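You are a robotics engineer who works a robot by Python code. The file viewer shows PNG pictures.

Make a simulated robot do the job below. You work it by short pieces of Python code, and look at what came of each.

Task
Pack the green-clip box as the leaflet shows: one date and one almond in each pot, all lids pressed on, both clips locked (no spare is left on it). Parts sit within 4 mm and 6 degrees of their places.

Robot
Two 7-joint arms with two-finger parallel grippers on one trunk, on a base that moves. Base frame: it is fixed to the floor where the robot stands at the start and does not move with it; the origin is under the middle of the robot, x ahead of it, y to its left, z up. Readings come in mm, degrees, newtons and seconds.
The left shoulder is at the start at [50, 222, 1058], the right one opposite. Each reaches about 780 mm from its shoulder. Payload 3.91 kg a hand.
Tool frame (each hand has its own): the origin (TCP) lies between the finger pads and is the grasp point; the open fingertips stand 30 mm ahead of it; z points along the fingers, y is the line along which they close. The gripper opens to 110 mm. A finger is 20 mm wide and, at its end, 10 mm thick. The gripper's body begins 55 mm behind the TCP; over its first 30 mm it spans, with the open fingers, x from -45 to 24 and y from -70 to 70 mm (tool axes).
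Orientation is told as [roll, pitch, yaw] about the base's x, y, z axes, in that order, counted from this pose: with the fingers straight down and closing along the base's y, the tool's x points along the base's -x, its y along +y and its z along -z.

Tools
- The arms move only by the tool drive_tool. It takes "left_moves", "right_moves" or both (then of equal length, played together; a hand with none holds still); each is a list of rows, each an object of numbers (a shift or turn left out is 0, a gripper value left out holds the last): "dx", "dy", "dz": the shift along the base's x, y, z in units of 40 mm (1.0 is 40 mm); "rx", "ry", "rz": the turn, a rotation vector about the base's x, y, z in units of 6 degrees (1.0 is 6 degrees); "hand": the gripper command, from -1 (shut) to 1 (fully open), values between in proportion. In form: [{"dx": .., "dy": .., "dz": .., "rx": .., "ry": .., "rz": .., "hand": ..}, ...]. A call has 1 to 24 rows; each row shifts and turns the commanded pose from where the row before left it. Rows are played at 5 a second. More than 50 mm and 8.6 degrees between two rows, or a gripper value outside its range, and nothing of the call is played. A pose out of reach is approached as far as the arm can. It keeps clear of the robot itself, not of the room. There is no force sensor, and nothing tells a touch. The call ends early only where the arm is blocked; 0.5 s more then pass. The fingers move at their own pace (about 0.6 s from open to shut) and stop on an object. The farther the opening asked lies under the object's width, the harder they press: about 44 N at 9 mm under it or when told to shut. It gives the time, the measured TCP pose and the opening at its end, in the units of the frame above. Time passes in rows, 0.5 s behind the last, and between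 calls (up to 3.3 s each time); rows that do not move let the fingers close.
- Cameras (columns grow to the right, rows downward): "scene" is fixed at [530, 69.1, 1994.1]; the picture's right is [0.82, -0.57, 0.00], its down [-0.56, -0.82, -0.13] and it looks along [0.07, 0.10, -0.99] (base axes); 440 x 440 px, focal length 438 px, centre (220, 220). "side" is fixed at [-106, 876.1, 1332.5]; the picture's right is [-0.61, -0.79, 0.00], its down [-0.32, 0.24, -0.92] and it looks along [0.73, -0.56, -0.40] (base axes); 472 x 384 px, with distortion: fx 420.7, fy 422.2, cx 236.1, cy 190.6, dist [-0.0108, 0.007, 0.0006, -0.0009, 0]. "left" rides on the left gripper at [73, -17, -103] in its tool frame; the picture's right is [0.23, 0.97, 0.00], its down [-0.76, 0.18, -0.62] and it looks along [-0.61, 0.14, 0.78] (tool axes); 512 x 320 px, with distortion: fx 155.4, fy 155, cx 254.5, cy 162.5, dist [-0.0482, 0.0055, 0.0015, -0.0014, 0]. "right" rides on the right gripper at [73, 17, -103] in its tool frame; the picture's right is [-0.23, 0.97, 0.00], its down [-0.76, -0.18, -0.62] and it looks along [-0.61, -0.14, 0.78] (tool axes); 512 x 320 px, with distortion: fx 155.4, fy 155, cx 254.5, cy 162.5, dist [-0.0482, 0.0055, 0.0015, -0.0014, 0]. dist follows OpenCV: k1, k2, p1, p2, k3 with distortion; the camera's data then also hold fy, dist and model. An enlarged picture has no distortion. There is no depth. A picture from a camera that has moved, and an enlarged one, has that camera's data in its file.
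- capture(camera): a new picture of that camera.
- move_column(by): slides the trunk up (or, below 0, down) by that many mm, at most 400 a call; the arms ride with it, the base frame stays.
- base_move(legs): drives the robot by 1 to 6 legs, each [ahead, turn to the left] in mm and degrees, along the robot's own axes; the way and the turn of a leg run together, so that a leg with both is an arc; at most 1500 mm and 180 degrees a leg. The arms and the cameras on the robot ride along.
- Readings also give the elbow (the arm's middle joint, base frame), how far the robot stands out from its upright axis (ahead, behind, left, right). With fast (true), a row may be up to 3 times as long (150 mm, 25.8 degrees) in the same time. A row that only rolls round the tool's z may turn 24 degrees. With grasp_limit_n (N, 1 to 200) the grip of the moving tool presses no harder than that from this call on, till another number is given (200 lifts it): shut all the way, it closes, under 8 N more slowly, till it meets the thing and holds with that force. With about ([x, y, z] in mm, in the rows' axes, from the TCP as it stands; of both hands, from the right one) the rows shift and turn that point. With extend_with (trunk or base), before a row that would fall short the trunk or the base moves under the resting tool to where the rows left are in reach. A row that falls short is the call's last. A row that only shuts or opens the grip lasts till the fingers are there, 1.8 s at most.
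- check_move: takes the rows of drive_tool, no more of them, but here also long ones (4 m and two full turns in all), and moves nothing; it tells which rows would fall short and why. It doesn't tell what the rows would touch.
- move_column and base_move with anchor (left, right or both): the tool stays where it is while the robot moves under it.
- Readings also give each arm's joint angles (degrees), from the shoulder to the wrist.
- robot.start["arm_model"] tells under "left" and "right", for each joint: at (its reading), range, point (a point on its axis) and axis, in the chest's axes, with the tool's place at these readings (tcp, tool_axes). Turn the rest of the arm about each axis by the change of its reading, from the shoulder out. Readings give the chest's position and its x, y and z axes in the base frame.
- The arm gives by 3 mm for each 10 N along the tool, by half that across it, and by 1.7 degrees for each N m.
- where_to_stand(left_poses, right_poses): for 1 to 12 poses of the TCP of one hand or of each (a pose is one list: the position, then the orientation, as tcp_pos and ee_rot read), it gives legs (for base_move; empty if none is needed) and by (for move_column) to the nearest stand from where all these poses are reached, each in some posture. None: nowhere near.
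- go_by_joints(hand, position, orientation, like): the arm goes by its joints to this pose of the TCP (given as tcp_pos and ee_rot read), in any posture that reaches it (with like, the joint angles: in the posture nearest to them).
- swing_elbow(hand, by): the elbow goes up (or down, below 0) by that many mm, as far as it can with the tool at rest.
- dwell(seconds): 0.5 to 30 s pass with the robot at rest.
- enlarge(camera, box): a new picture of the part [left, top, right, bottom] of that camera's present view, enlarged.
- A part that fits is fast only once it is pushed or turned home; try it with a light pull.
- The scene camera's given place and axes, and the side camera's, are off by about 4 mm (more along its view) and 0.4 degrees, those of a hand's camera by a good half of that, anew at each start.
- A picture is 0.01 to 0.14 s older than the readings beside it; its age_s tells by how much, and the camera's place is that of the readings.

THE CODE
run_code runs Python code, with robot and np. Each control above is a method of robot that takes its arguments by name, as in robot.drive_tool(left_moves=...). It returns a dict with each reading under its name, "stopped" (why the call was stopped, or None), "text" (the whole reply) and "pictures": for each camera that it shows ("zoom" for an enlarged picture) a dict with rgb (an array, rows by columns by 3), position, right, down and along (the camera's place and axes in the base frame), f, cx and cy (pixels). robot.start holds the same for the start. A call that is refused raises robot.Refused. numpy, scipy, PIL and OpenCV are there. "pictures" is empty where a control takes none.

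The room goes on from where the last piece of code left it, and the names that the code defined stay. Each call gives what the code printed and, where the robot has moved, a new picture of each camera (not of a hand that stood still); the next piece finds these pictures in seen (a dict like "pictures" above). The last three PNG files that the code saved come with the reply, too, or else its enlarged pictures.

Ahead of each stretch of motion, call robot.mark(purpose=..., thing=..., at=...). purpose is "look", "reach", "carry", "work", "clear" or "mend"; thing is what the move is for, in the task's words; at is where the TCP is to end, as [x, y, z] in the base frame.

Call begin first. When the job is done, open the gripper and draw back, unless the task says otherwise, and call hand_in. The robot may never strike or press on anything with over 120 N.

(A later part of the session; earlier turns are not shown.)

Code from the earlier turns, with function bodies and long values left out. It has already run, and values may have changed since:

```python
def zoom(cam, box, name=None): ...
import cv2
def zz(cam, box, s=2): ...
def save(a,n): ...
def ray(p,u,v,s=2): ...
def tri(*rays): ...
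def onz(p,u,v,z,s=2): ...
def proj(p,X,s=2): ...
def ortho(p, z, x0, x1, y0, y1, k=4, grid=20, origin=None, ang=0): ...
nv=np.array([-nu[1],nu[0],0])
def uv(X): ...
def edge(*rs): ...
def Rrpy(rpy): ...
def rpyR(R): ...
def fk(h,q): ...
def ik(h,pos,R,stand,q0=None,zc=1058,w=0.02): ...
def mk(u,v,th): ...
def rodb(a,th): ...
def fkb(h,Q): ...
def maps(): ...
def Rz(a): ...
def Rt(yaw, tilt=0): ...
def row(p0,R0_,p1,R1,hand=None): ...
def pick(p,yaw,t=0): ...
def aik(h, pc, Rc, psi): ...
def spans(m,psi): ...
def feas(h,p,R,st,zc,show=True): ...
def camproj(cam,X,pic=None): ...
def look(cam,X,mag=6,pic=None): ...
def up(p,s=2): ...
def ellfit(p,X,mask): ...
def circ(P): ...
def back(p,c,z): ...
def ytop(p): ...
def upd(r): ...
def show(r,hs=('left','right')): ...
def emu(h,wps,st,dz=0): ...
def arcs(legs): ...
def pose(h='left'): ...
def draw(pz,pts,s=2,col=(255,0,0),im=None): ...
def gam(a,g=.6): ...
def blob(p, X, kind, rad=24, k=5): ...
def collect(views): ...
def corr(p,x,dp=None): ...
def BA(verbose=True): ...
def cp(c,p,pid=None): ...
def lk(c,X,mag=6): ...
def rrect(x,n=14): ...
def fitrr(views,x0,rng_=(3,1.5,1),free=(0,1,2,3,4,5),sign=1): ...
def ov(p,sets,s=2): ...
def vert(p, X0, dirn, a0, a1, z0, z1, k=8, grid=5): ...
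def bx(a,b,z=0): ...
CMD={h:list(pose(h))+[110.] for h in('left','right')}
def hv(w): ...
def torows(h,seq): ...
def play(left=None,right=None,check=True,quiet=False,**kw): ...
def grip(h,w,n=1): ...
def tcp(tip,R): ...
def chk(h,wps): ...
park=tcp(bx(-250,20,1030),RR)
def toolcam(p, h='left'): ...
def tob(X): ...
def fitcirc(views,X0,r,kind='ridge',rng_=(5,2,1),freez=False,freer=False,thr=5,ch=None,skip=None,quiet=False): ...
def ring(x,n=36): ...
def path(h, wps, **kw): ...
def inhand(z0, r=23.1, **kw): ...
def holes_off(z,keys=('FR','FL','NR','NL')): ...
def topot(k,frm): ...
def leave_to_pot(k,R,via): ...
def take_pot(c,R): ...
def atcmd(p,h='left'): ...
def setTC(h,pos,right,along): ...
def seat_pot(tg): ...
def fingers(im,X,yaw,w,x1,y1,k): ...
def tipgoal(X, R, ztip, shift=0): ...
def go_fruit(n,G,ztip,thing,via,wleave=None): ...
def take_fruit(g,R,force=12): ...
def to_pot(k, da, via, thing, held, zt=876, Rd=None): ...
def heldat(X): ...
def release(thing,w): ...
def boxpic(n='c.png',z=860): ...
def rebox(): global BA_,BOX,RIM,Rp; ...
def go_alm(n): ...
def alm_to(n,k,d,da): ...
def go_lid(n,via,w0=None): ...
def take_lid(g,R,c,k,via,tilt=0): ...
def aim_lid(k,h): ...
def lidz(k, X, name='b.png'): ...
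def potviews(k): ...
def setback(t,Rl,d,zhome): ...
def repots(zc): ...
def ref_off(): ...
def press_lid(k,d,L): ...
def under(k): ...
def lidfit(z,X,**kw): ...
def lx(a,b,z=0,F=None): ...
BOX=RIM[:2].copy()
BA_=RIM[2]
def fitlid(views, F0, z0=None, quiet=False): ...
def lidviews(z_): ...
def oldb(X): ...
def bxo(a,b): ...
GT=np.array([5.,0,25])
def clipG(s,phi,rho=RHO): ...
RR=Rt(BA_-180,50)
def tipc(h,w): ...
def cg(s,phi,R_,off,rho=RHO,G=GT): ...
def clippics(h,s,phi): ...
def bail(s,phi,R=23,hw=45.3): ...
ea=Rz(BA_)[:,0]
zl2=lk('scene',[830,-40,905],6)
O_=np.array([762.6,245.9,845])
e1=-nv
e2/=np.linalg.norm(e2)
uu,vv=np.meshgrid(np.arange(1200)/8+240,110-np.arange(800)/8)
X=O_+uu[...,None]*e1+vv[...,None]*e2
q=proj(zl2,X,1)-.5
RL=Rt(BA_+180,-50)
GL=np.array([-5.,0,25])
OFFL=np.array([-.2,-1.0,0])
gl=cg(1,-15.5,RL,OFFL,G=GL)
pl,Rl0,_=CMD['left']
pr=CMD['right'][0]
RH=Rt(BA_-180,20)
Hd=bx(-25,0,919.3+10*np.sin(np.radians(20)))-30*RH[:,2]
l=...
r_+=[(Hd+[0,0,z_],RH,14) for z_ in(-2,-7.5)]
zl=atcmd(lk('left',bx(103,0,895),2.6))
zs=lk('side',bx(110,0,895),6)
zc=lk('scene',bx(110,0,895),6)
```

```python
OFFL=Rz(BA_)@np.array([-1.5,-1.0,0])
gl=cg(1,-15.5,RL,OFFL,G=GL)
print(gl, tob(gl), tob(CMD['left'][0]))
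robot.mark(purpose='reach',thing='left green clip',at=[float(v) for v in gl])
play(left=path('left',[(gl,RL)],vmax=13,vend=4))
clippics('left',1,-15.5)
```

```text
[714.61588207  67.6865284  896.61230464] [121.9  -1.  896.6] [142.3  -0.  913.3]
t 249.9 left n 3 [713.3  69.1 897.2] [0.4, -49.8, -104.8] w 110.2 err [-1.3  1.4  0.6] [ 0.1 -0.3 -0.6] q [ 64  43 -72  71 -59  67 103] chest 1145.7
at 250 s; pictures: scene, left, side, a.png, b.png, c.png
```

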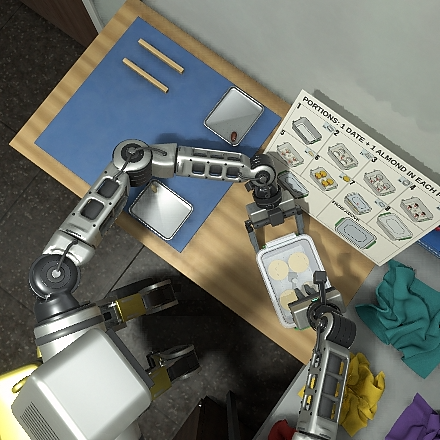

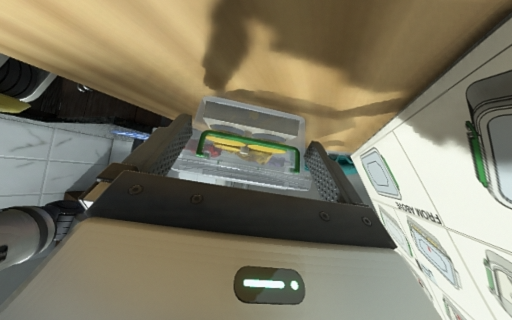

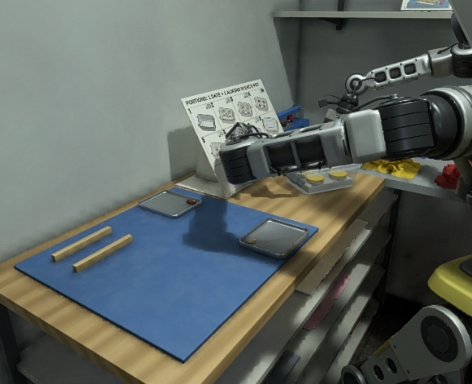

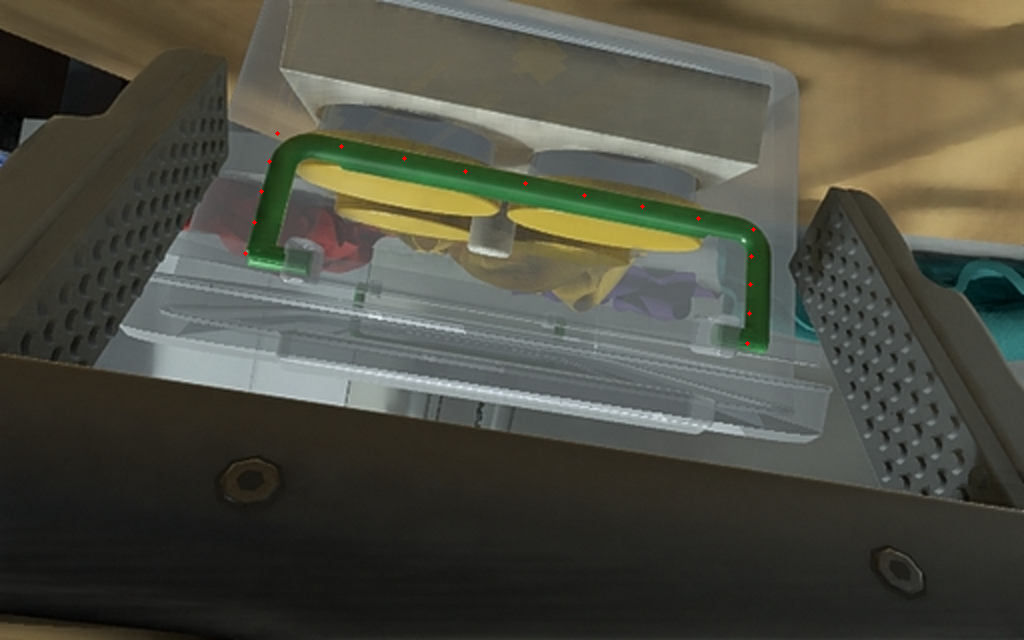

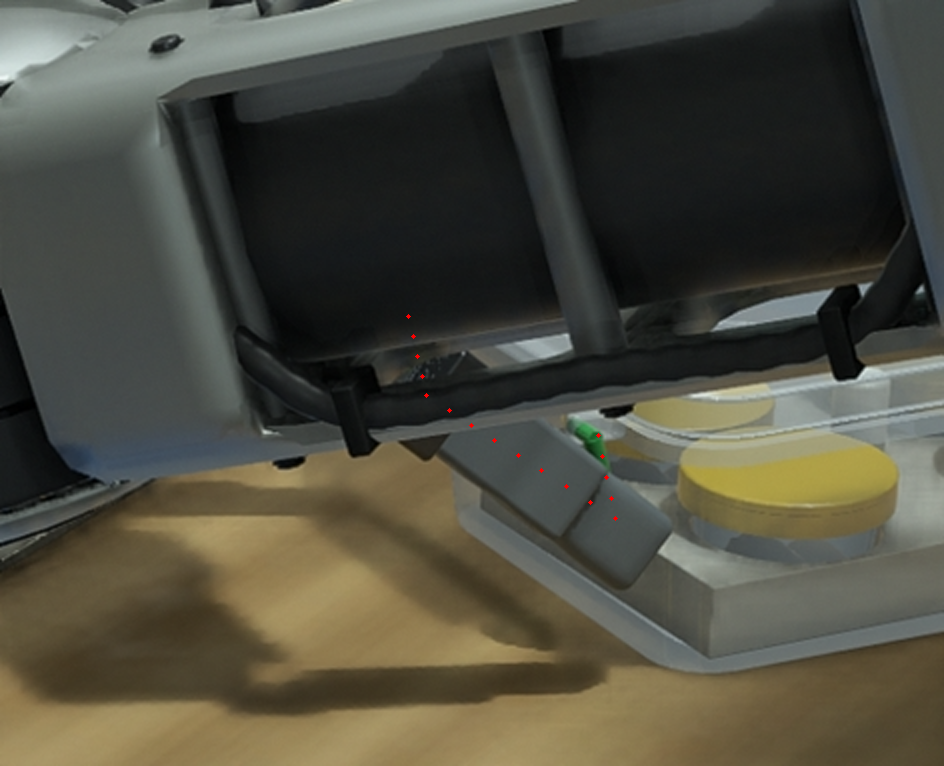

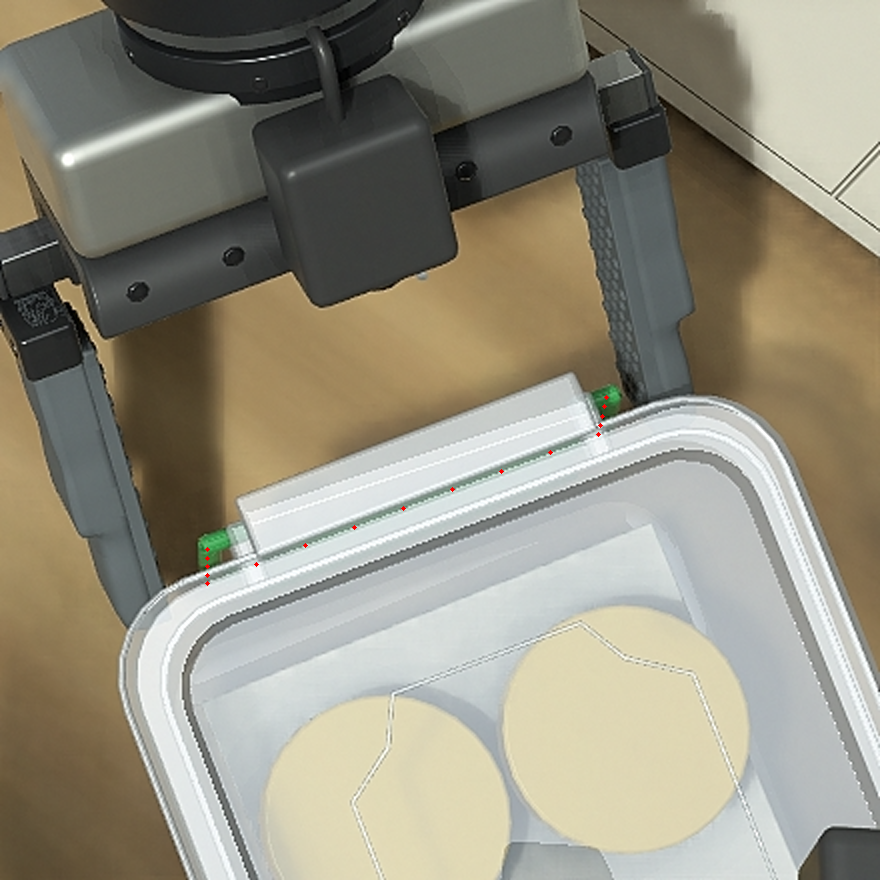

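```python
play(left=grip('left',0,1),grasp_limit_n=10)
clippics('left',1,-15.5)
```

```text
t 251.3 left n 1 [713.8  69.2 897.6] [0.6, -50.0, -104.8] w 94.8 err [-0.8  1.5  1. ] [-0.1 -0.4 -0.4] q [ 64  43 -71  71 -59  67 103] chest 1145.7
at 251 s; pictures: scene, left, side, a.png, b.png, c.png
```

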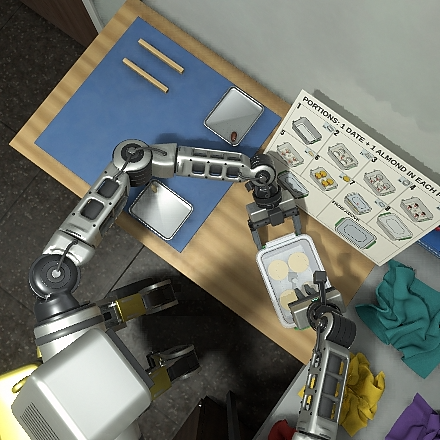

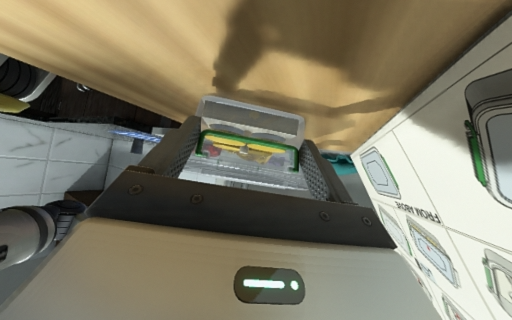

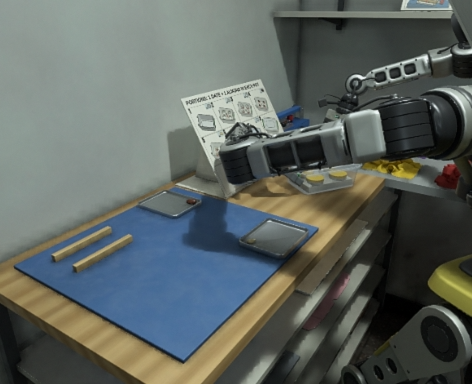

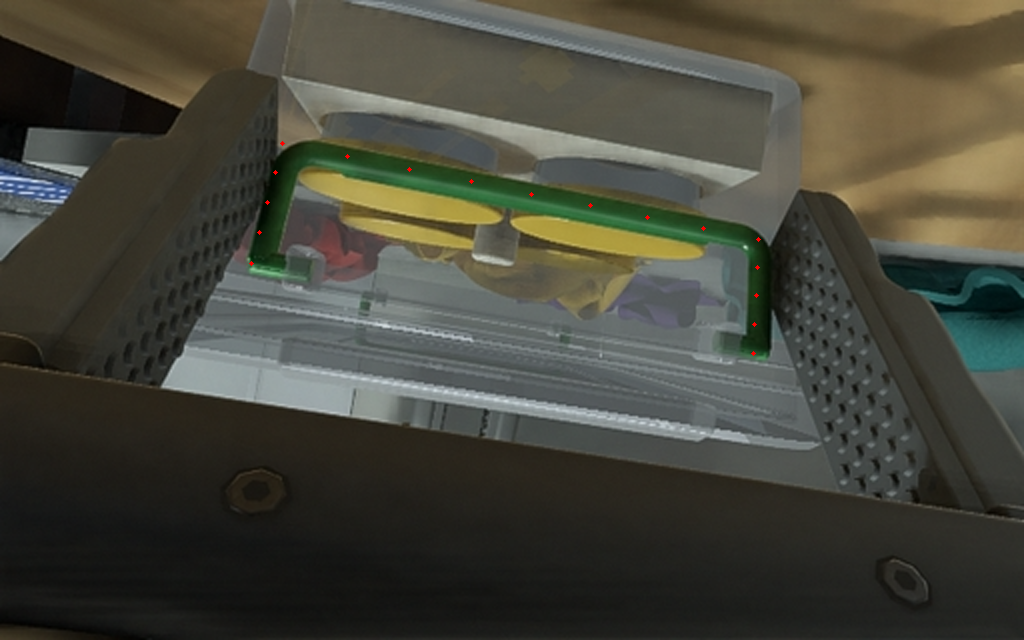

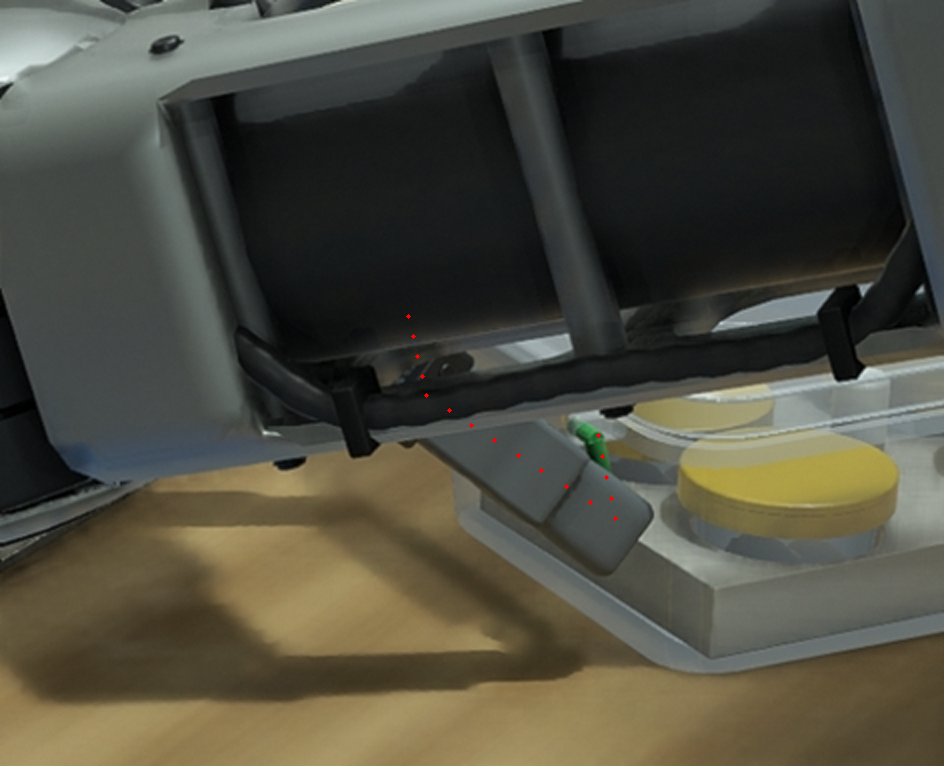

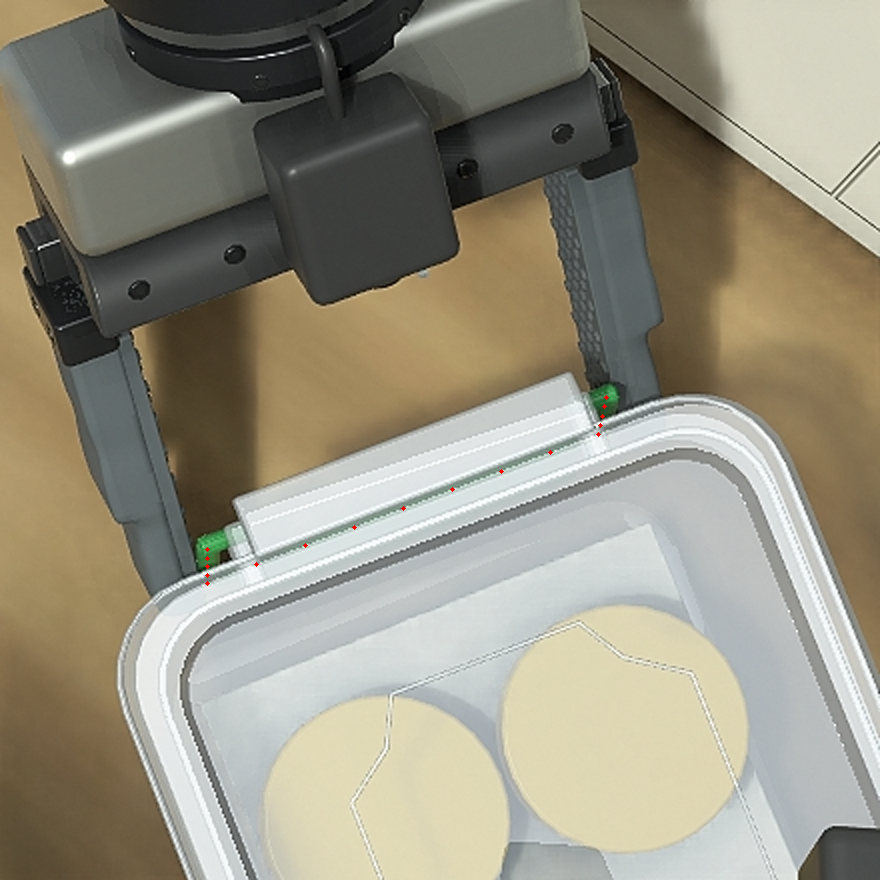

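```python
OFFL=Rz(BA_)@np.array([-1.0,-0.7,0])
seq=[(cg(1,ph,RL,OFFL,18.5,GL),RL,0) for ph in(-6,8,25,43,61,77,90)]
robot.mark(purpose='work',thing='left green clip',at=[float(v) for v in cg(1,176,RL,OFFL,19.5,GL)])
play(left=seq)
clippics('left',1,90)
```

```text
t 253.3 left n 7 [721.9  94.1 915.6] [-0.2, -49.9, -104.4] w 94.7 err [1.8 3.1 1.2] [ 0.1  0.1 -0.6] q [ 66  46 -70  71 -58  71 102] chest 1146.6
at 254 s; pictures: scene, left, side, a.png, b.png, c.png
```

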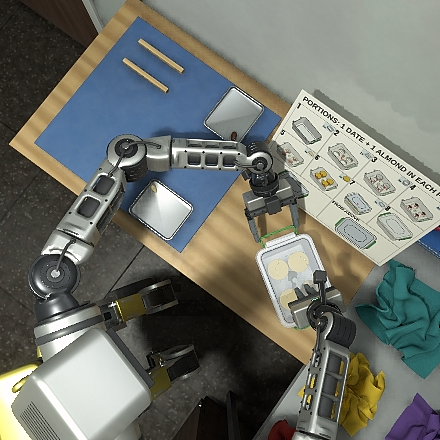

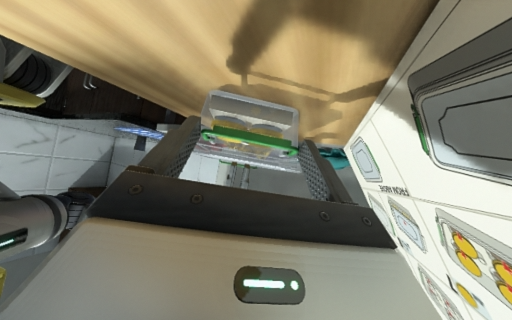

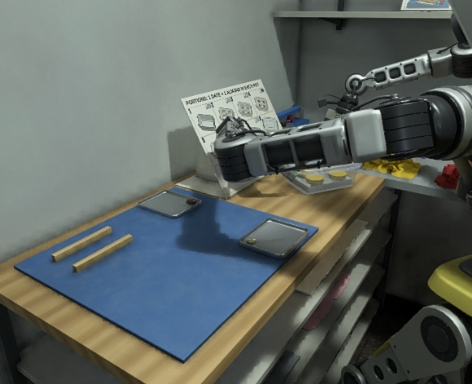

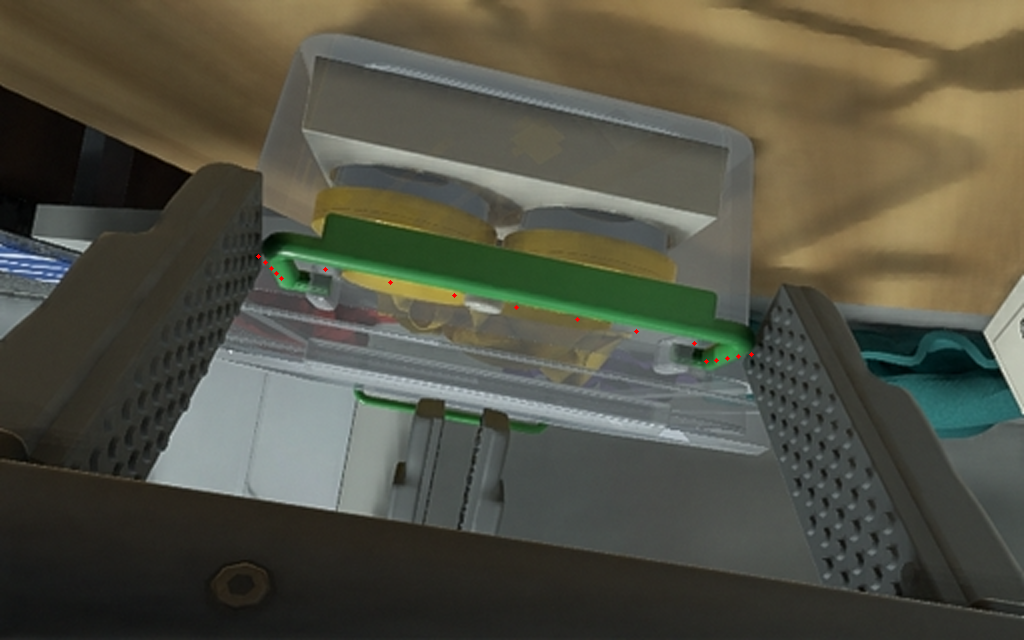

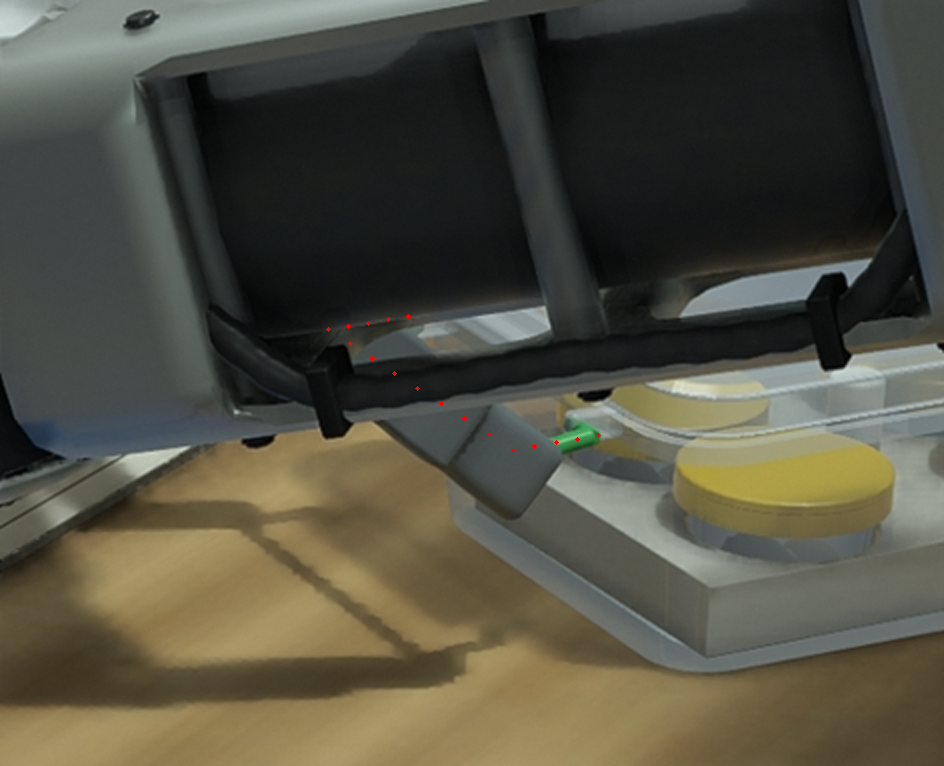

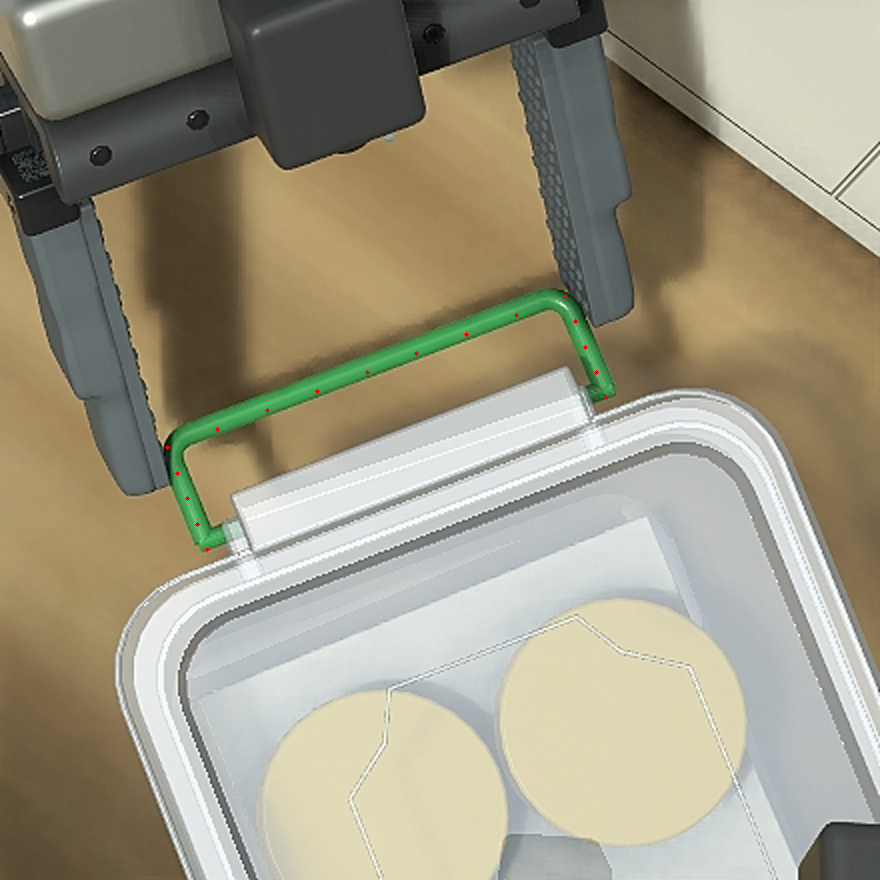

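```python
O2=Rz(BA_)@np.array([-0.5,-0.5,0])
seq=[(cg(1,ph,RL,O2+np.array([0,0,dz]),rho,GL),RL,0) for ph,rho,dz in((104,18.5,.5),(120,18.7,1),(136,19,1.2),(151,19.3,1.4),(164,19.5,1.5),(176,19.5,1.5))]
play(left=seq)
clippics('left',1,165)
```

```text
t 255.1 left n 6 [717.2  78.4 937.3] [0.4, -50.2, -104.7] w 94.7 err [1.3 3.5 1.9] [-0.3 -0.2 -0.5] q [ 68  46 -70  74 -58  70 106] chest 1146.6
at 255 s; pictures: scene, left, side, a.png, b.png, c.png
```

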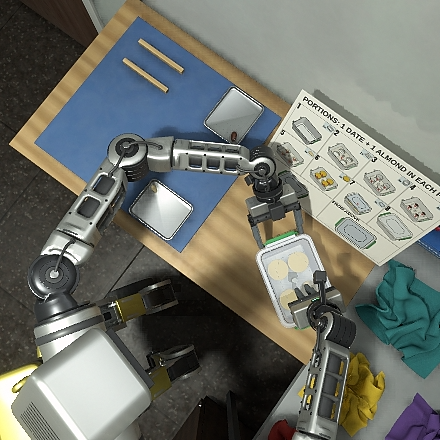

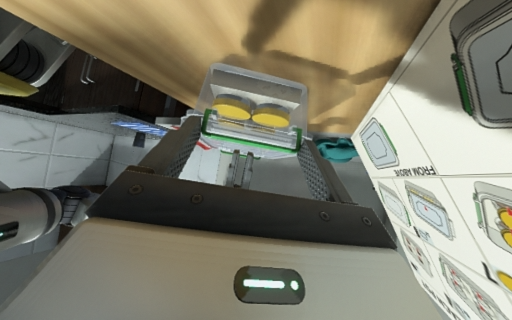

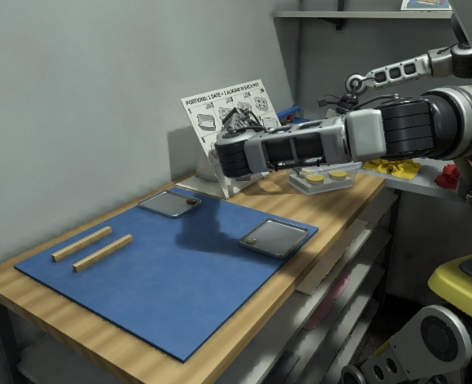

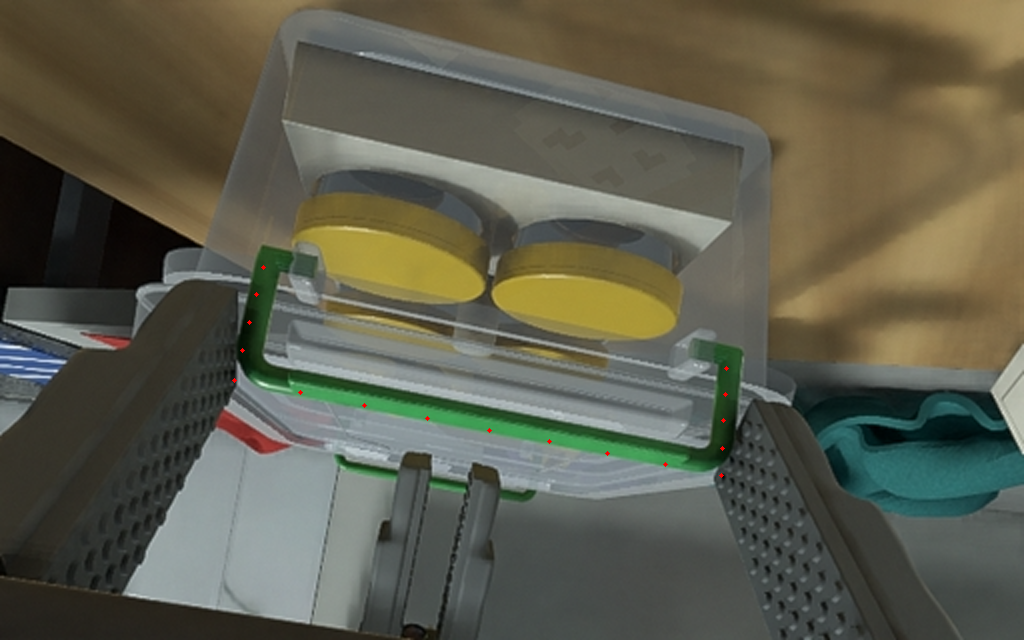

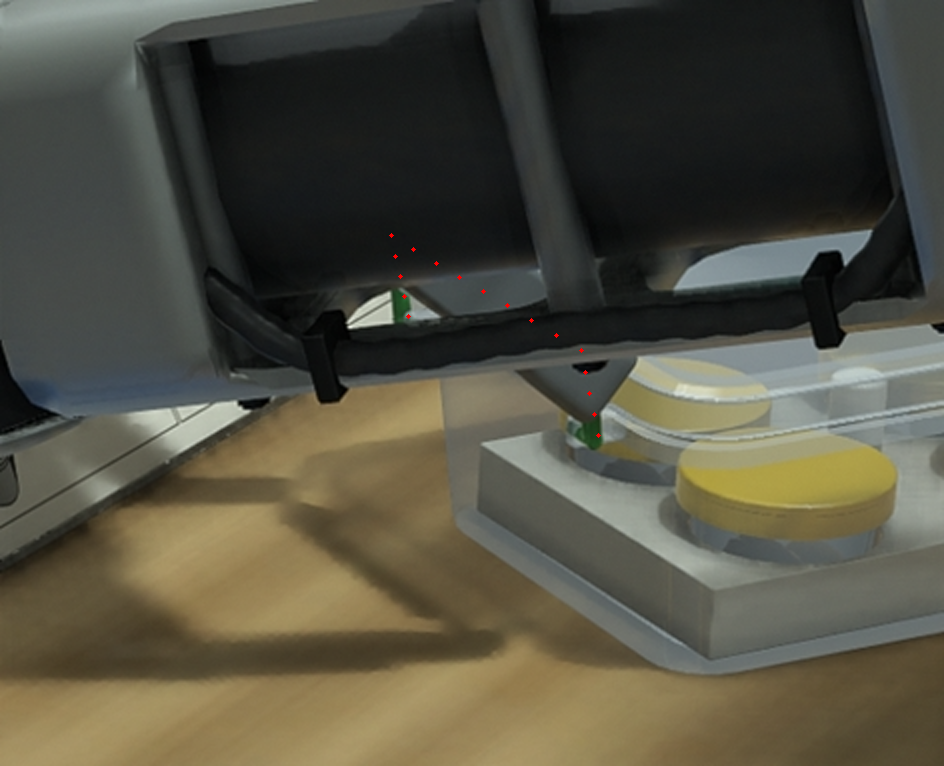

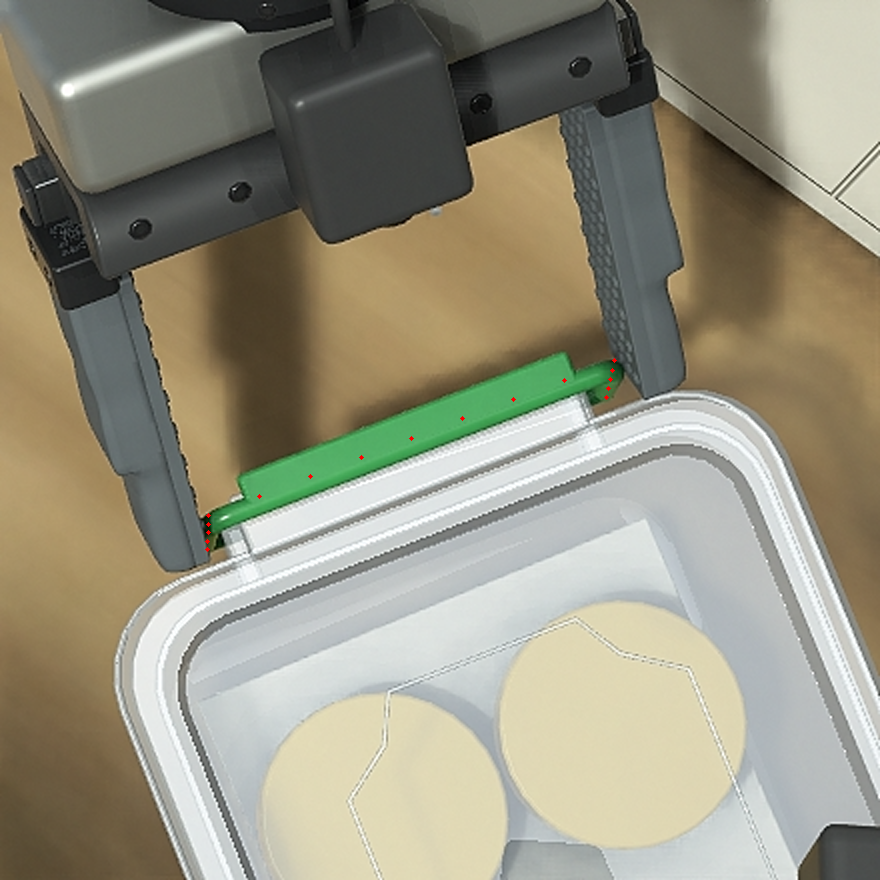

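```python
p0=CMD['left'][0].copy()
seq=[(p0-ea*d+np.array([0,0,dz]),RL,0) for d,dz in((2,1),(4.5,2),(7,2.6))]
play(left=seq,grasp_limit_n=20)
clippics('left',1,180)
```

```text
t 255.9 left n 3 [714.8  74.  938.1] [0.3, -49.8, -104.6] w 94.3 err [0.6 5.9 0.1] [ 0.1 -0.2 -0.4] q [ 68  45 -70  75 -59  69 107] chest 1146.5
at 256 s; pictures: scene, left, side, a.png, b.png, c.png
```

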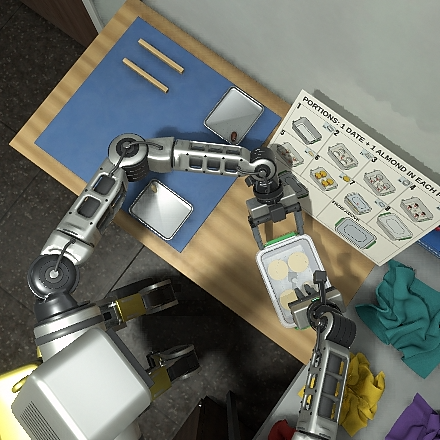

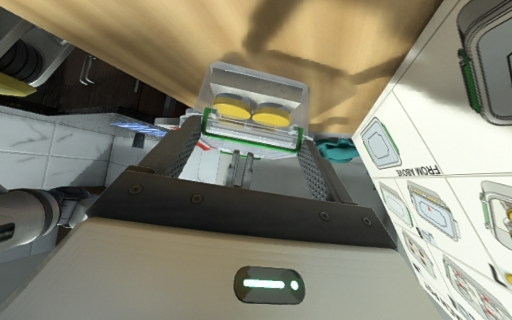

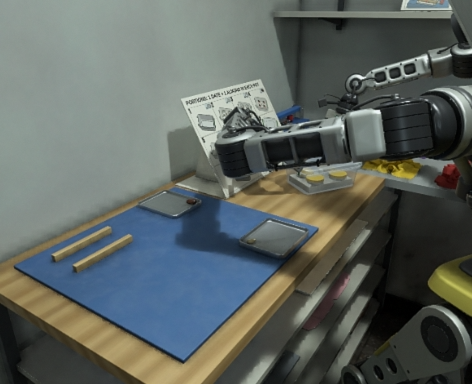

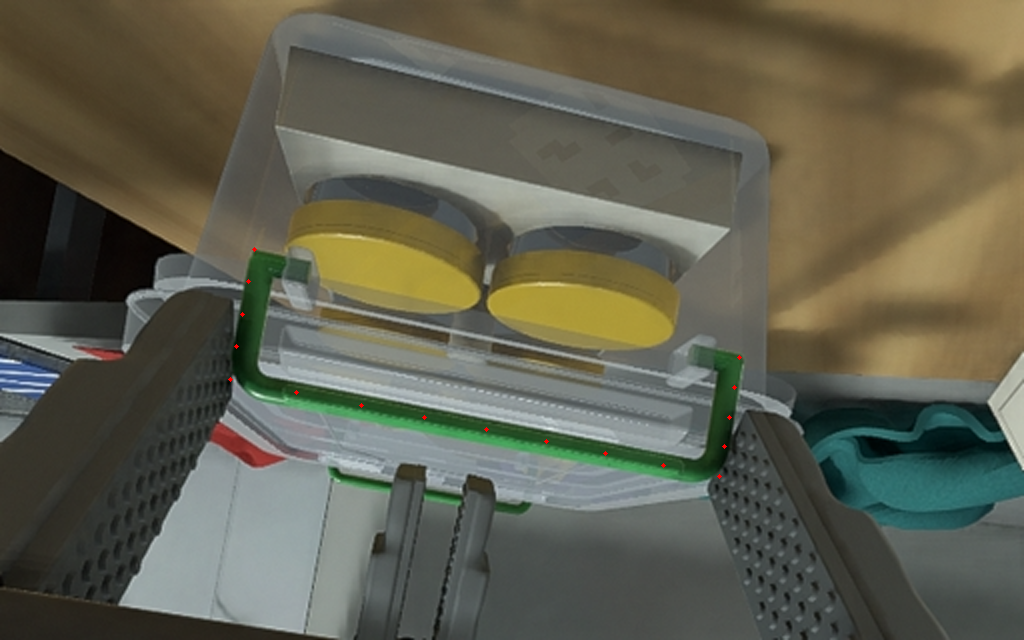

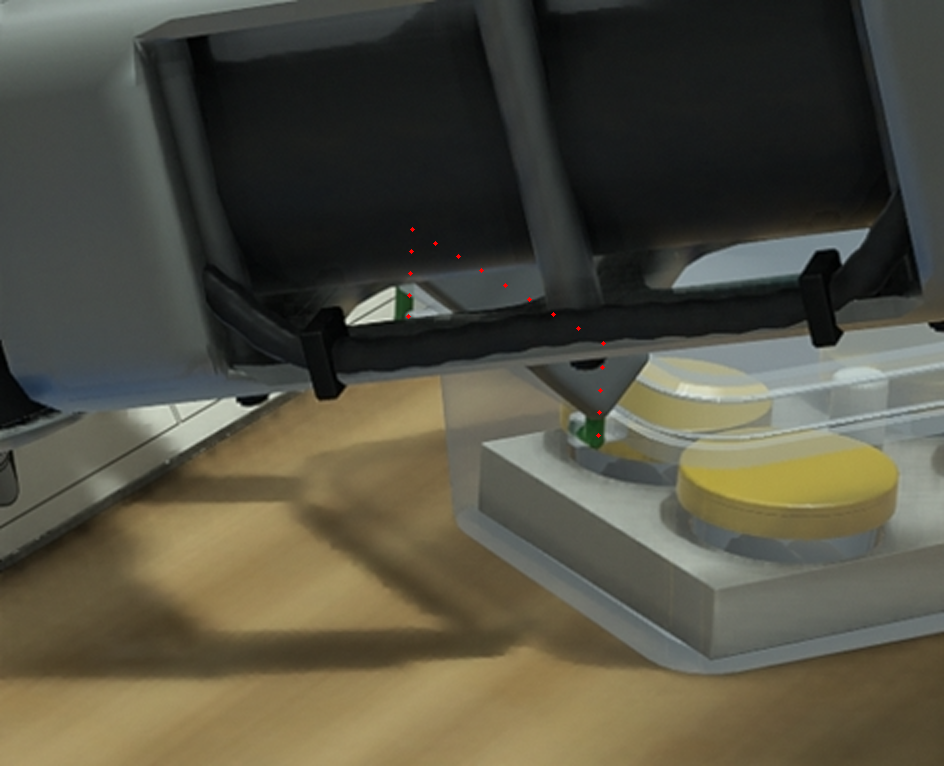

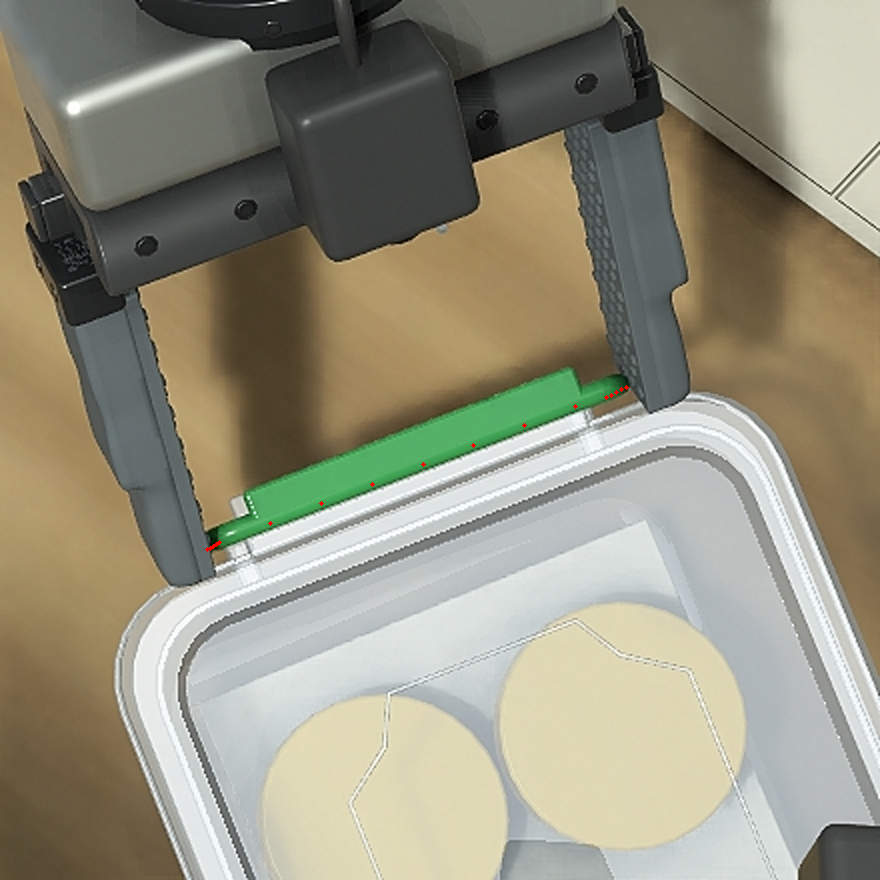

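```python
def clipo(s,z):
    zc=lk('scene',bx(s*100,0,905),6)
    im=ortho(zc,z,min(s*85,s*125),max(s*85,s*125),-60,60,k=8,grid=5,origin=BOX,ang=BA_)
    return im
ims=[clipo(1,925),clipo(1,902.2),clipo(-1,925),clipo(-1,902.2)]
save(np.vstack(ims[:2]),'a.png');save(np.vstack(ims[2:]),'b.png')
z=lk('right',bx(106,0,915),4);save(z['rgb'],'c.png')
```

```text
at 256 s; pictures: a.png, b.png, c.png
```

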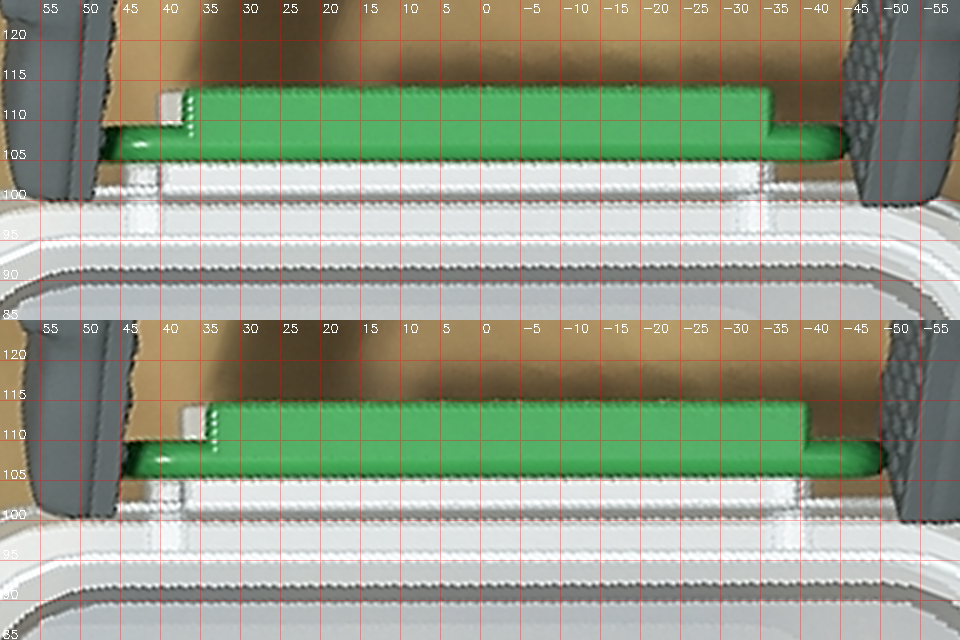

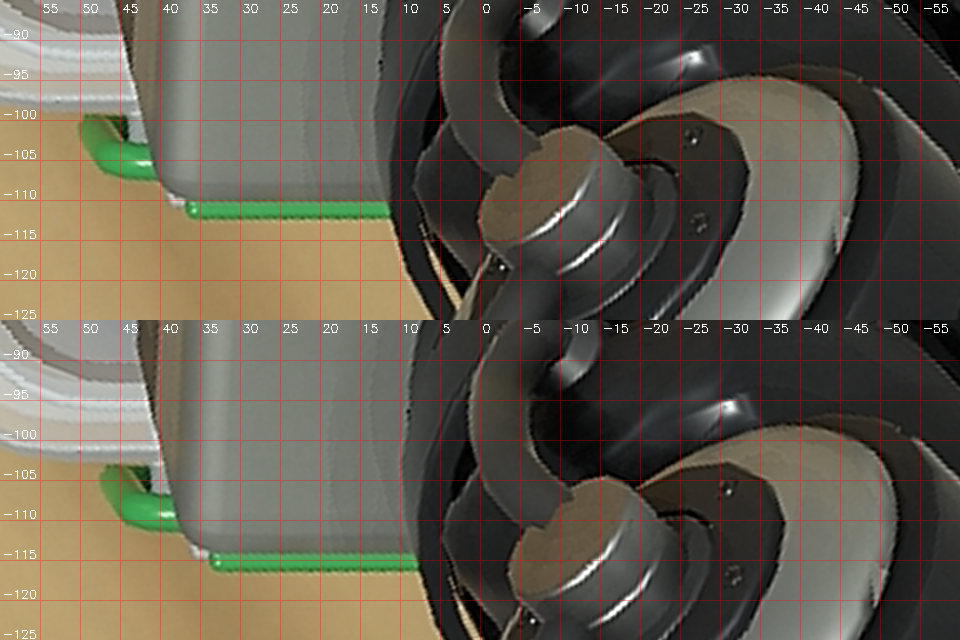

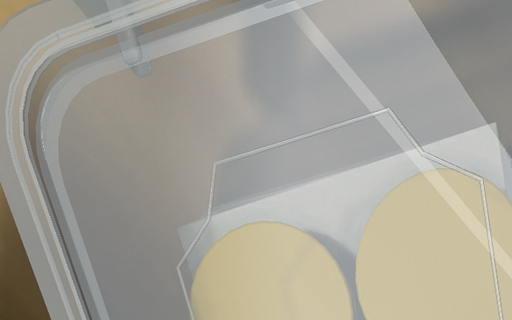

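```python
print(park,RR)
pL=CMD['left'][0].copy();pR=CMD['right'][0].copy()
pL1=pL+ea*2.0
endL=np.array([625.,175.,1030.]);endR=np.array([585.,-215.,1040.])
keep={h:list(CMD[h]) for h in CMD}
CMD['left']=[pL1,RL,110]
sL=path('left',[(pL1-RL[:,2]*22+np.array([0,0,10]),RL),(pL1-RL[:,2]*35+np.array([-15,0,35]),RL),(endL,RL)],vmax=30,vend=8)
sR=path('right',[(pR+np.array([0,0,45]),RH),(endR,RH,110)],vmax=30,vend=8)
CMD.update(keep)
print(len(sL),len(sR))
for p,R,w in sL: print(tob(p),w)
for p,R,w in sR: print(tob(p),w)
n=max(len(sL),len(sR))
print(robot.check_move(left_moves=torows('left',sL+[sL[-1]]*(n-len(sL))),right_moves=torows('right',sR+[sR[-1]]*(n-len(sR))))['text'])
```

```text
[ 602.04389637 -313.73796486 1051.21320344] [[ 0.15487793  0.9705382   0.18457633]
 [ 0.62384993 -0.24094729  0.7434754 ]
 [ 0.76604444  0.         -0.64278761]]
8 9
[ 1.334e+02 -3.000e-01  9.514e+02] 110
[143.6   5.5 975.7] 110
[152.6  22.5 995.2] 110
[ 165.3   44.7 1006.2] 110
[ 178.8   67.8 1014.5] 110
[ 191.3   89.2 1022. ] 110
[ 199.9  103.9 1027.2] 110
[ 204.5  111.8 1030. ] 110
[-35.3   0.  959.2] 14
[-44.    3.3 983.2] 14
[-65.1  11.4 998.2] 110
[ -89.2   20.6 1007.2] 110
[-113.5   29.9 1015.6] 110
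[-137.8   39.2 1024.1] 110
[-160.    47.6 1031.8] 110
[-175.3   53.5 1037.1] 110
[-183.7   56.7 1040. ] 110
every row is in reach
at 256 s; pictures: scene, side
```

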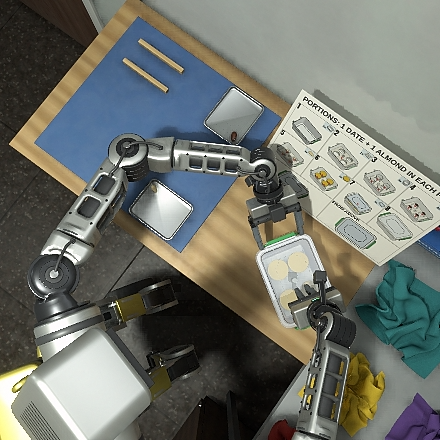

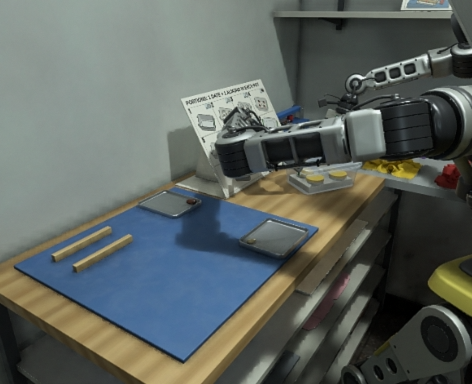

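```python
robot.mark(purpose='clear',thing='left green clip',at=[float(v) for v in endL])
play(left=[(pL1,RL,0),(pL1,RL,110)])
save(np.vstack([clipo(1,925),clipo(1,902.2)]),'a.png')
zr=atcmd(lk('left',bx(110,0,905),2.6),'left');save(zr['rgb'],'b.png')
```

```text
t 256.6 left n 2 [715.   72.7 938.2] [0.5, -49.9, -104.8] w 110.1 err [0.3 2.7 0.2] [ 0.  -0.3 -0.5] q [ 68  45 -71  75 -59  69 107] chest 1146.6
at 257 s; pictures: scene, left, side, a.png, b.png
```

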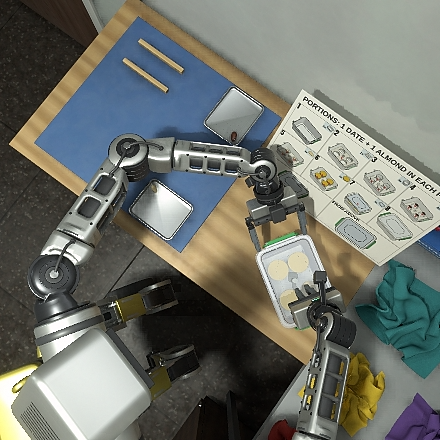

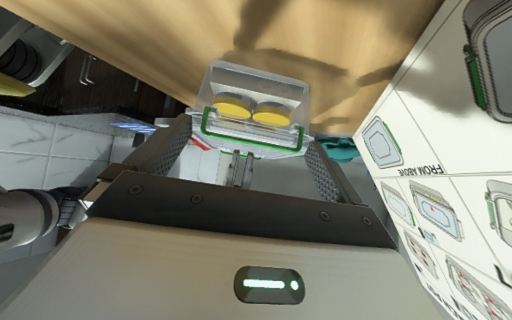

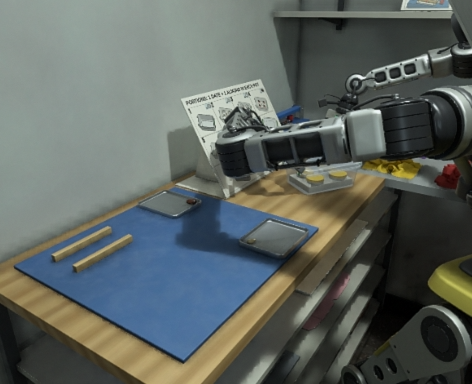

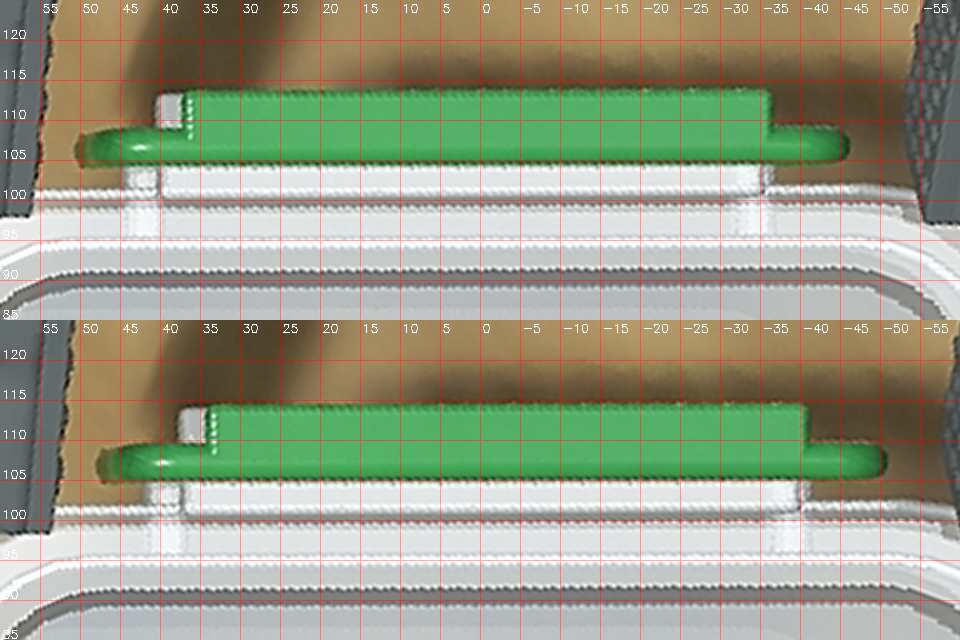

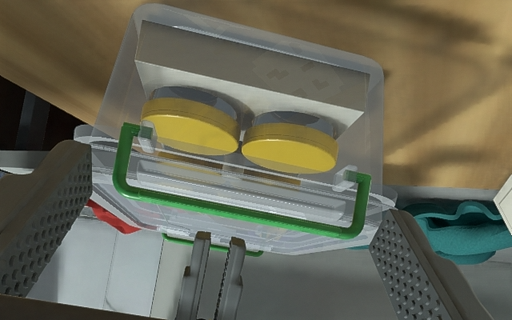

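```python
robot.mark(purpose='clear',thing='green-clip box',at=[float(v) for v in endL])
play(left=sL,right=sR,grasp_limit_n=200)
zc=lk('scene',bx(0,0,905),5);save(zc['rgb'],'a.png')
zs=lk('side',bx(0,0,890),5.5);save(zs['rgb'],'b.png')
save(np.vstack([clipo(1,925),clipo(-1,925),clipo(-1,902.2)]),'c.png')
```

```text
t 258.8 left n 9 [ 625.6  176.9 1030.4] [0.4, -49.8, -104.6] w 110.1 err [0.6 1.9 0.4] [ 0.1 -0.3 -0.4] q [ 69  73 -64 102 -50  74 114] chest 1148.9
t 258.8 right n 9 [ 587.1 -215.6 1041.2] [0.3, 20.1, -103.8] w 110.0 err [ 2.1 -0.6  1.2] [ 0.  -0.3  0. ] q [ 121   41 -120   95  -53   66  -49] chest 1148.9
at 259 s; pictures: scene, right, left, side, a.png, b.png, c.png
```

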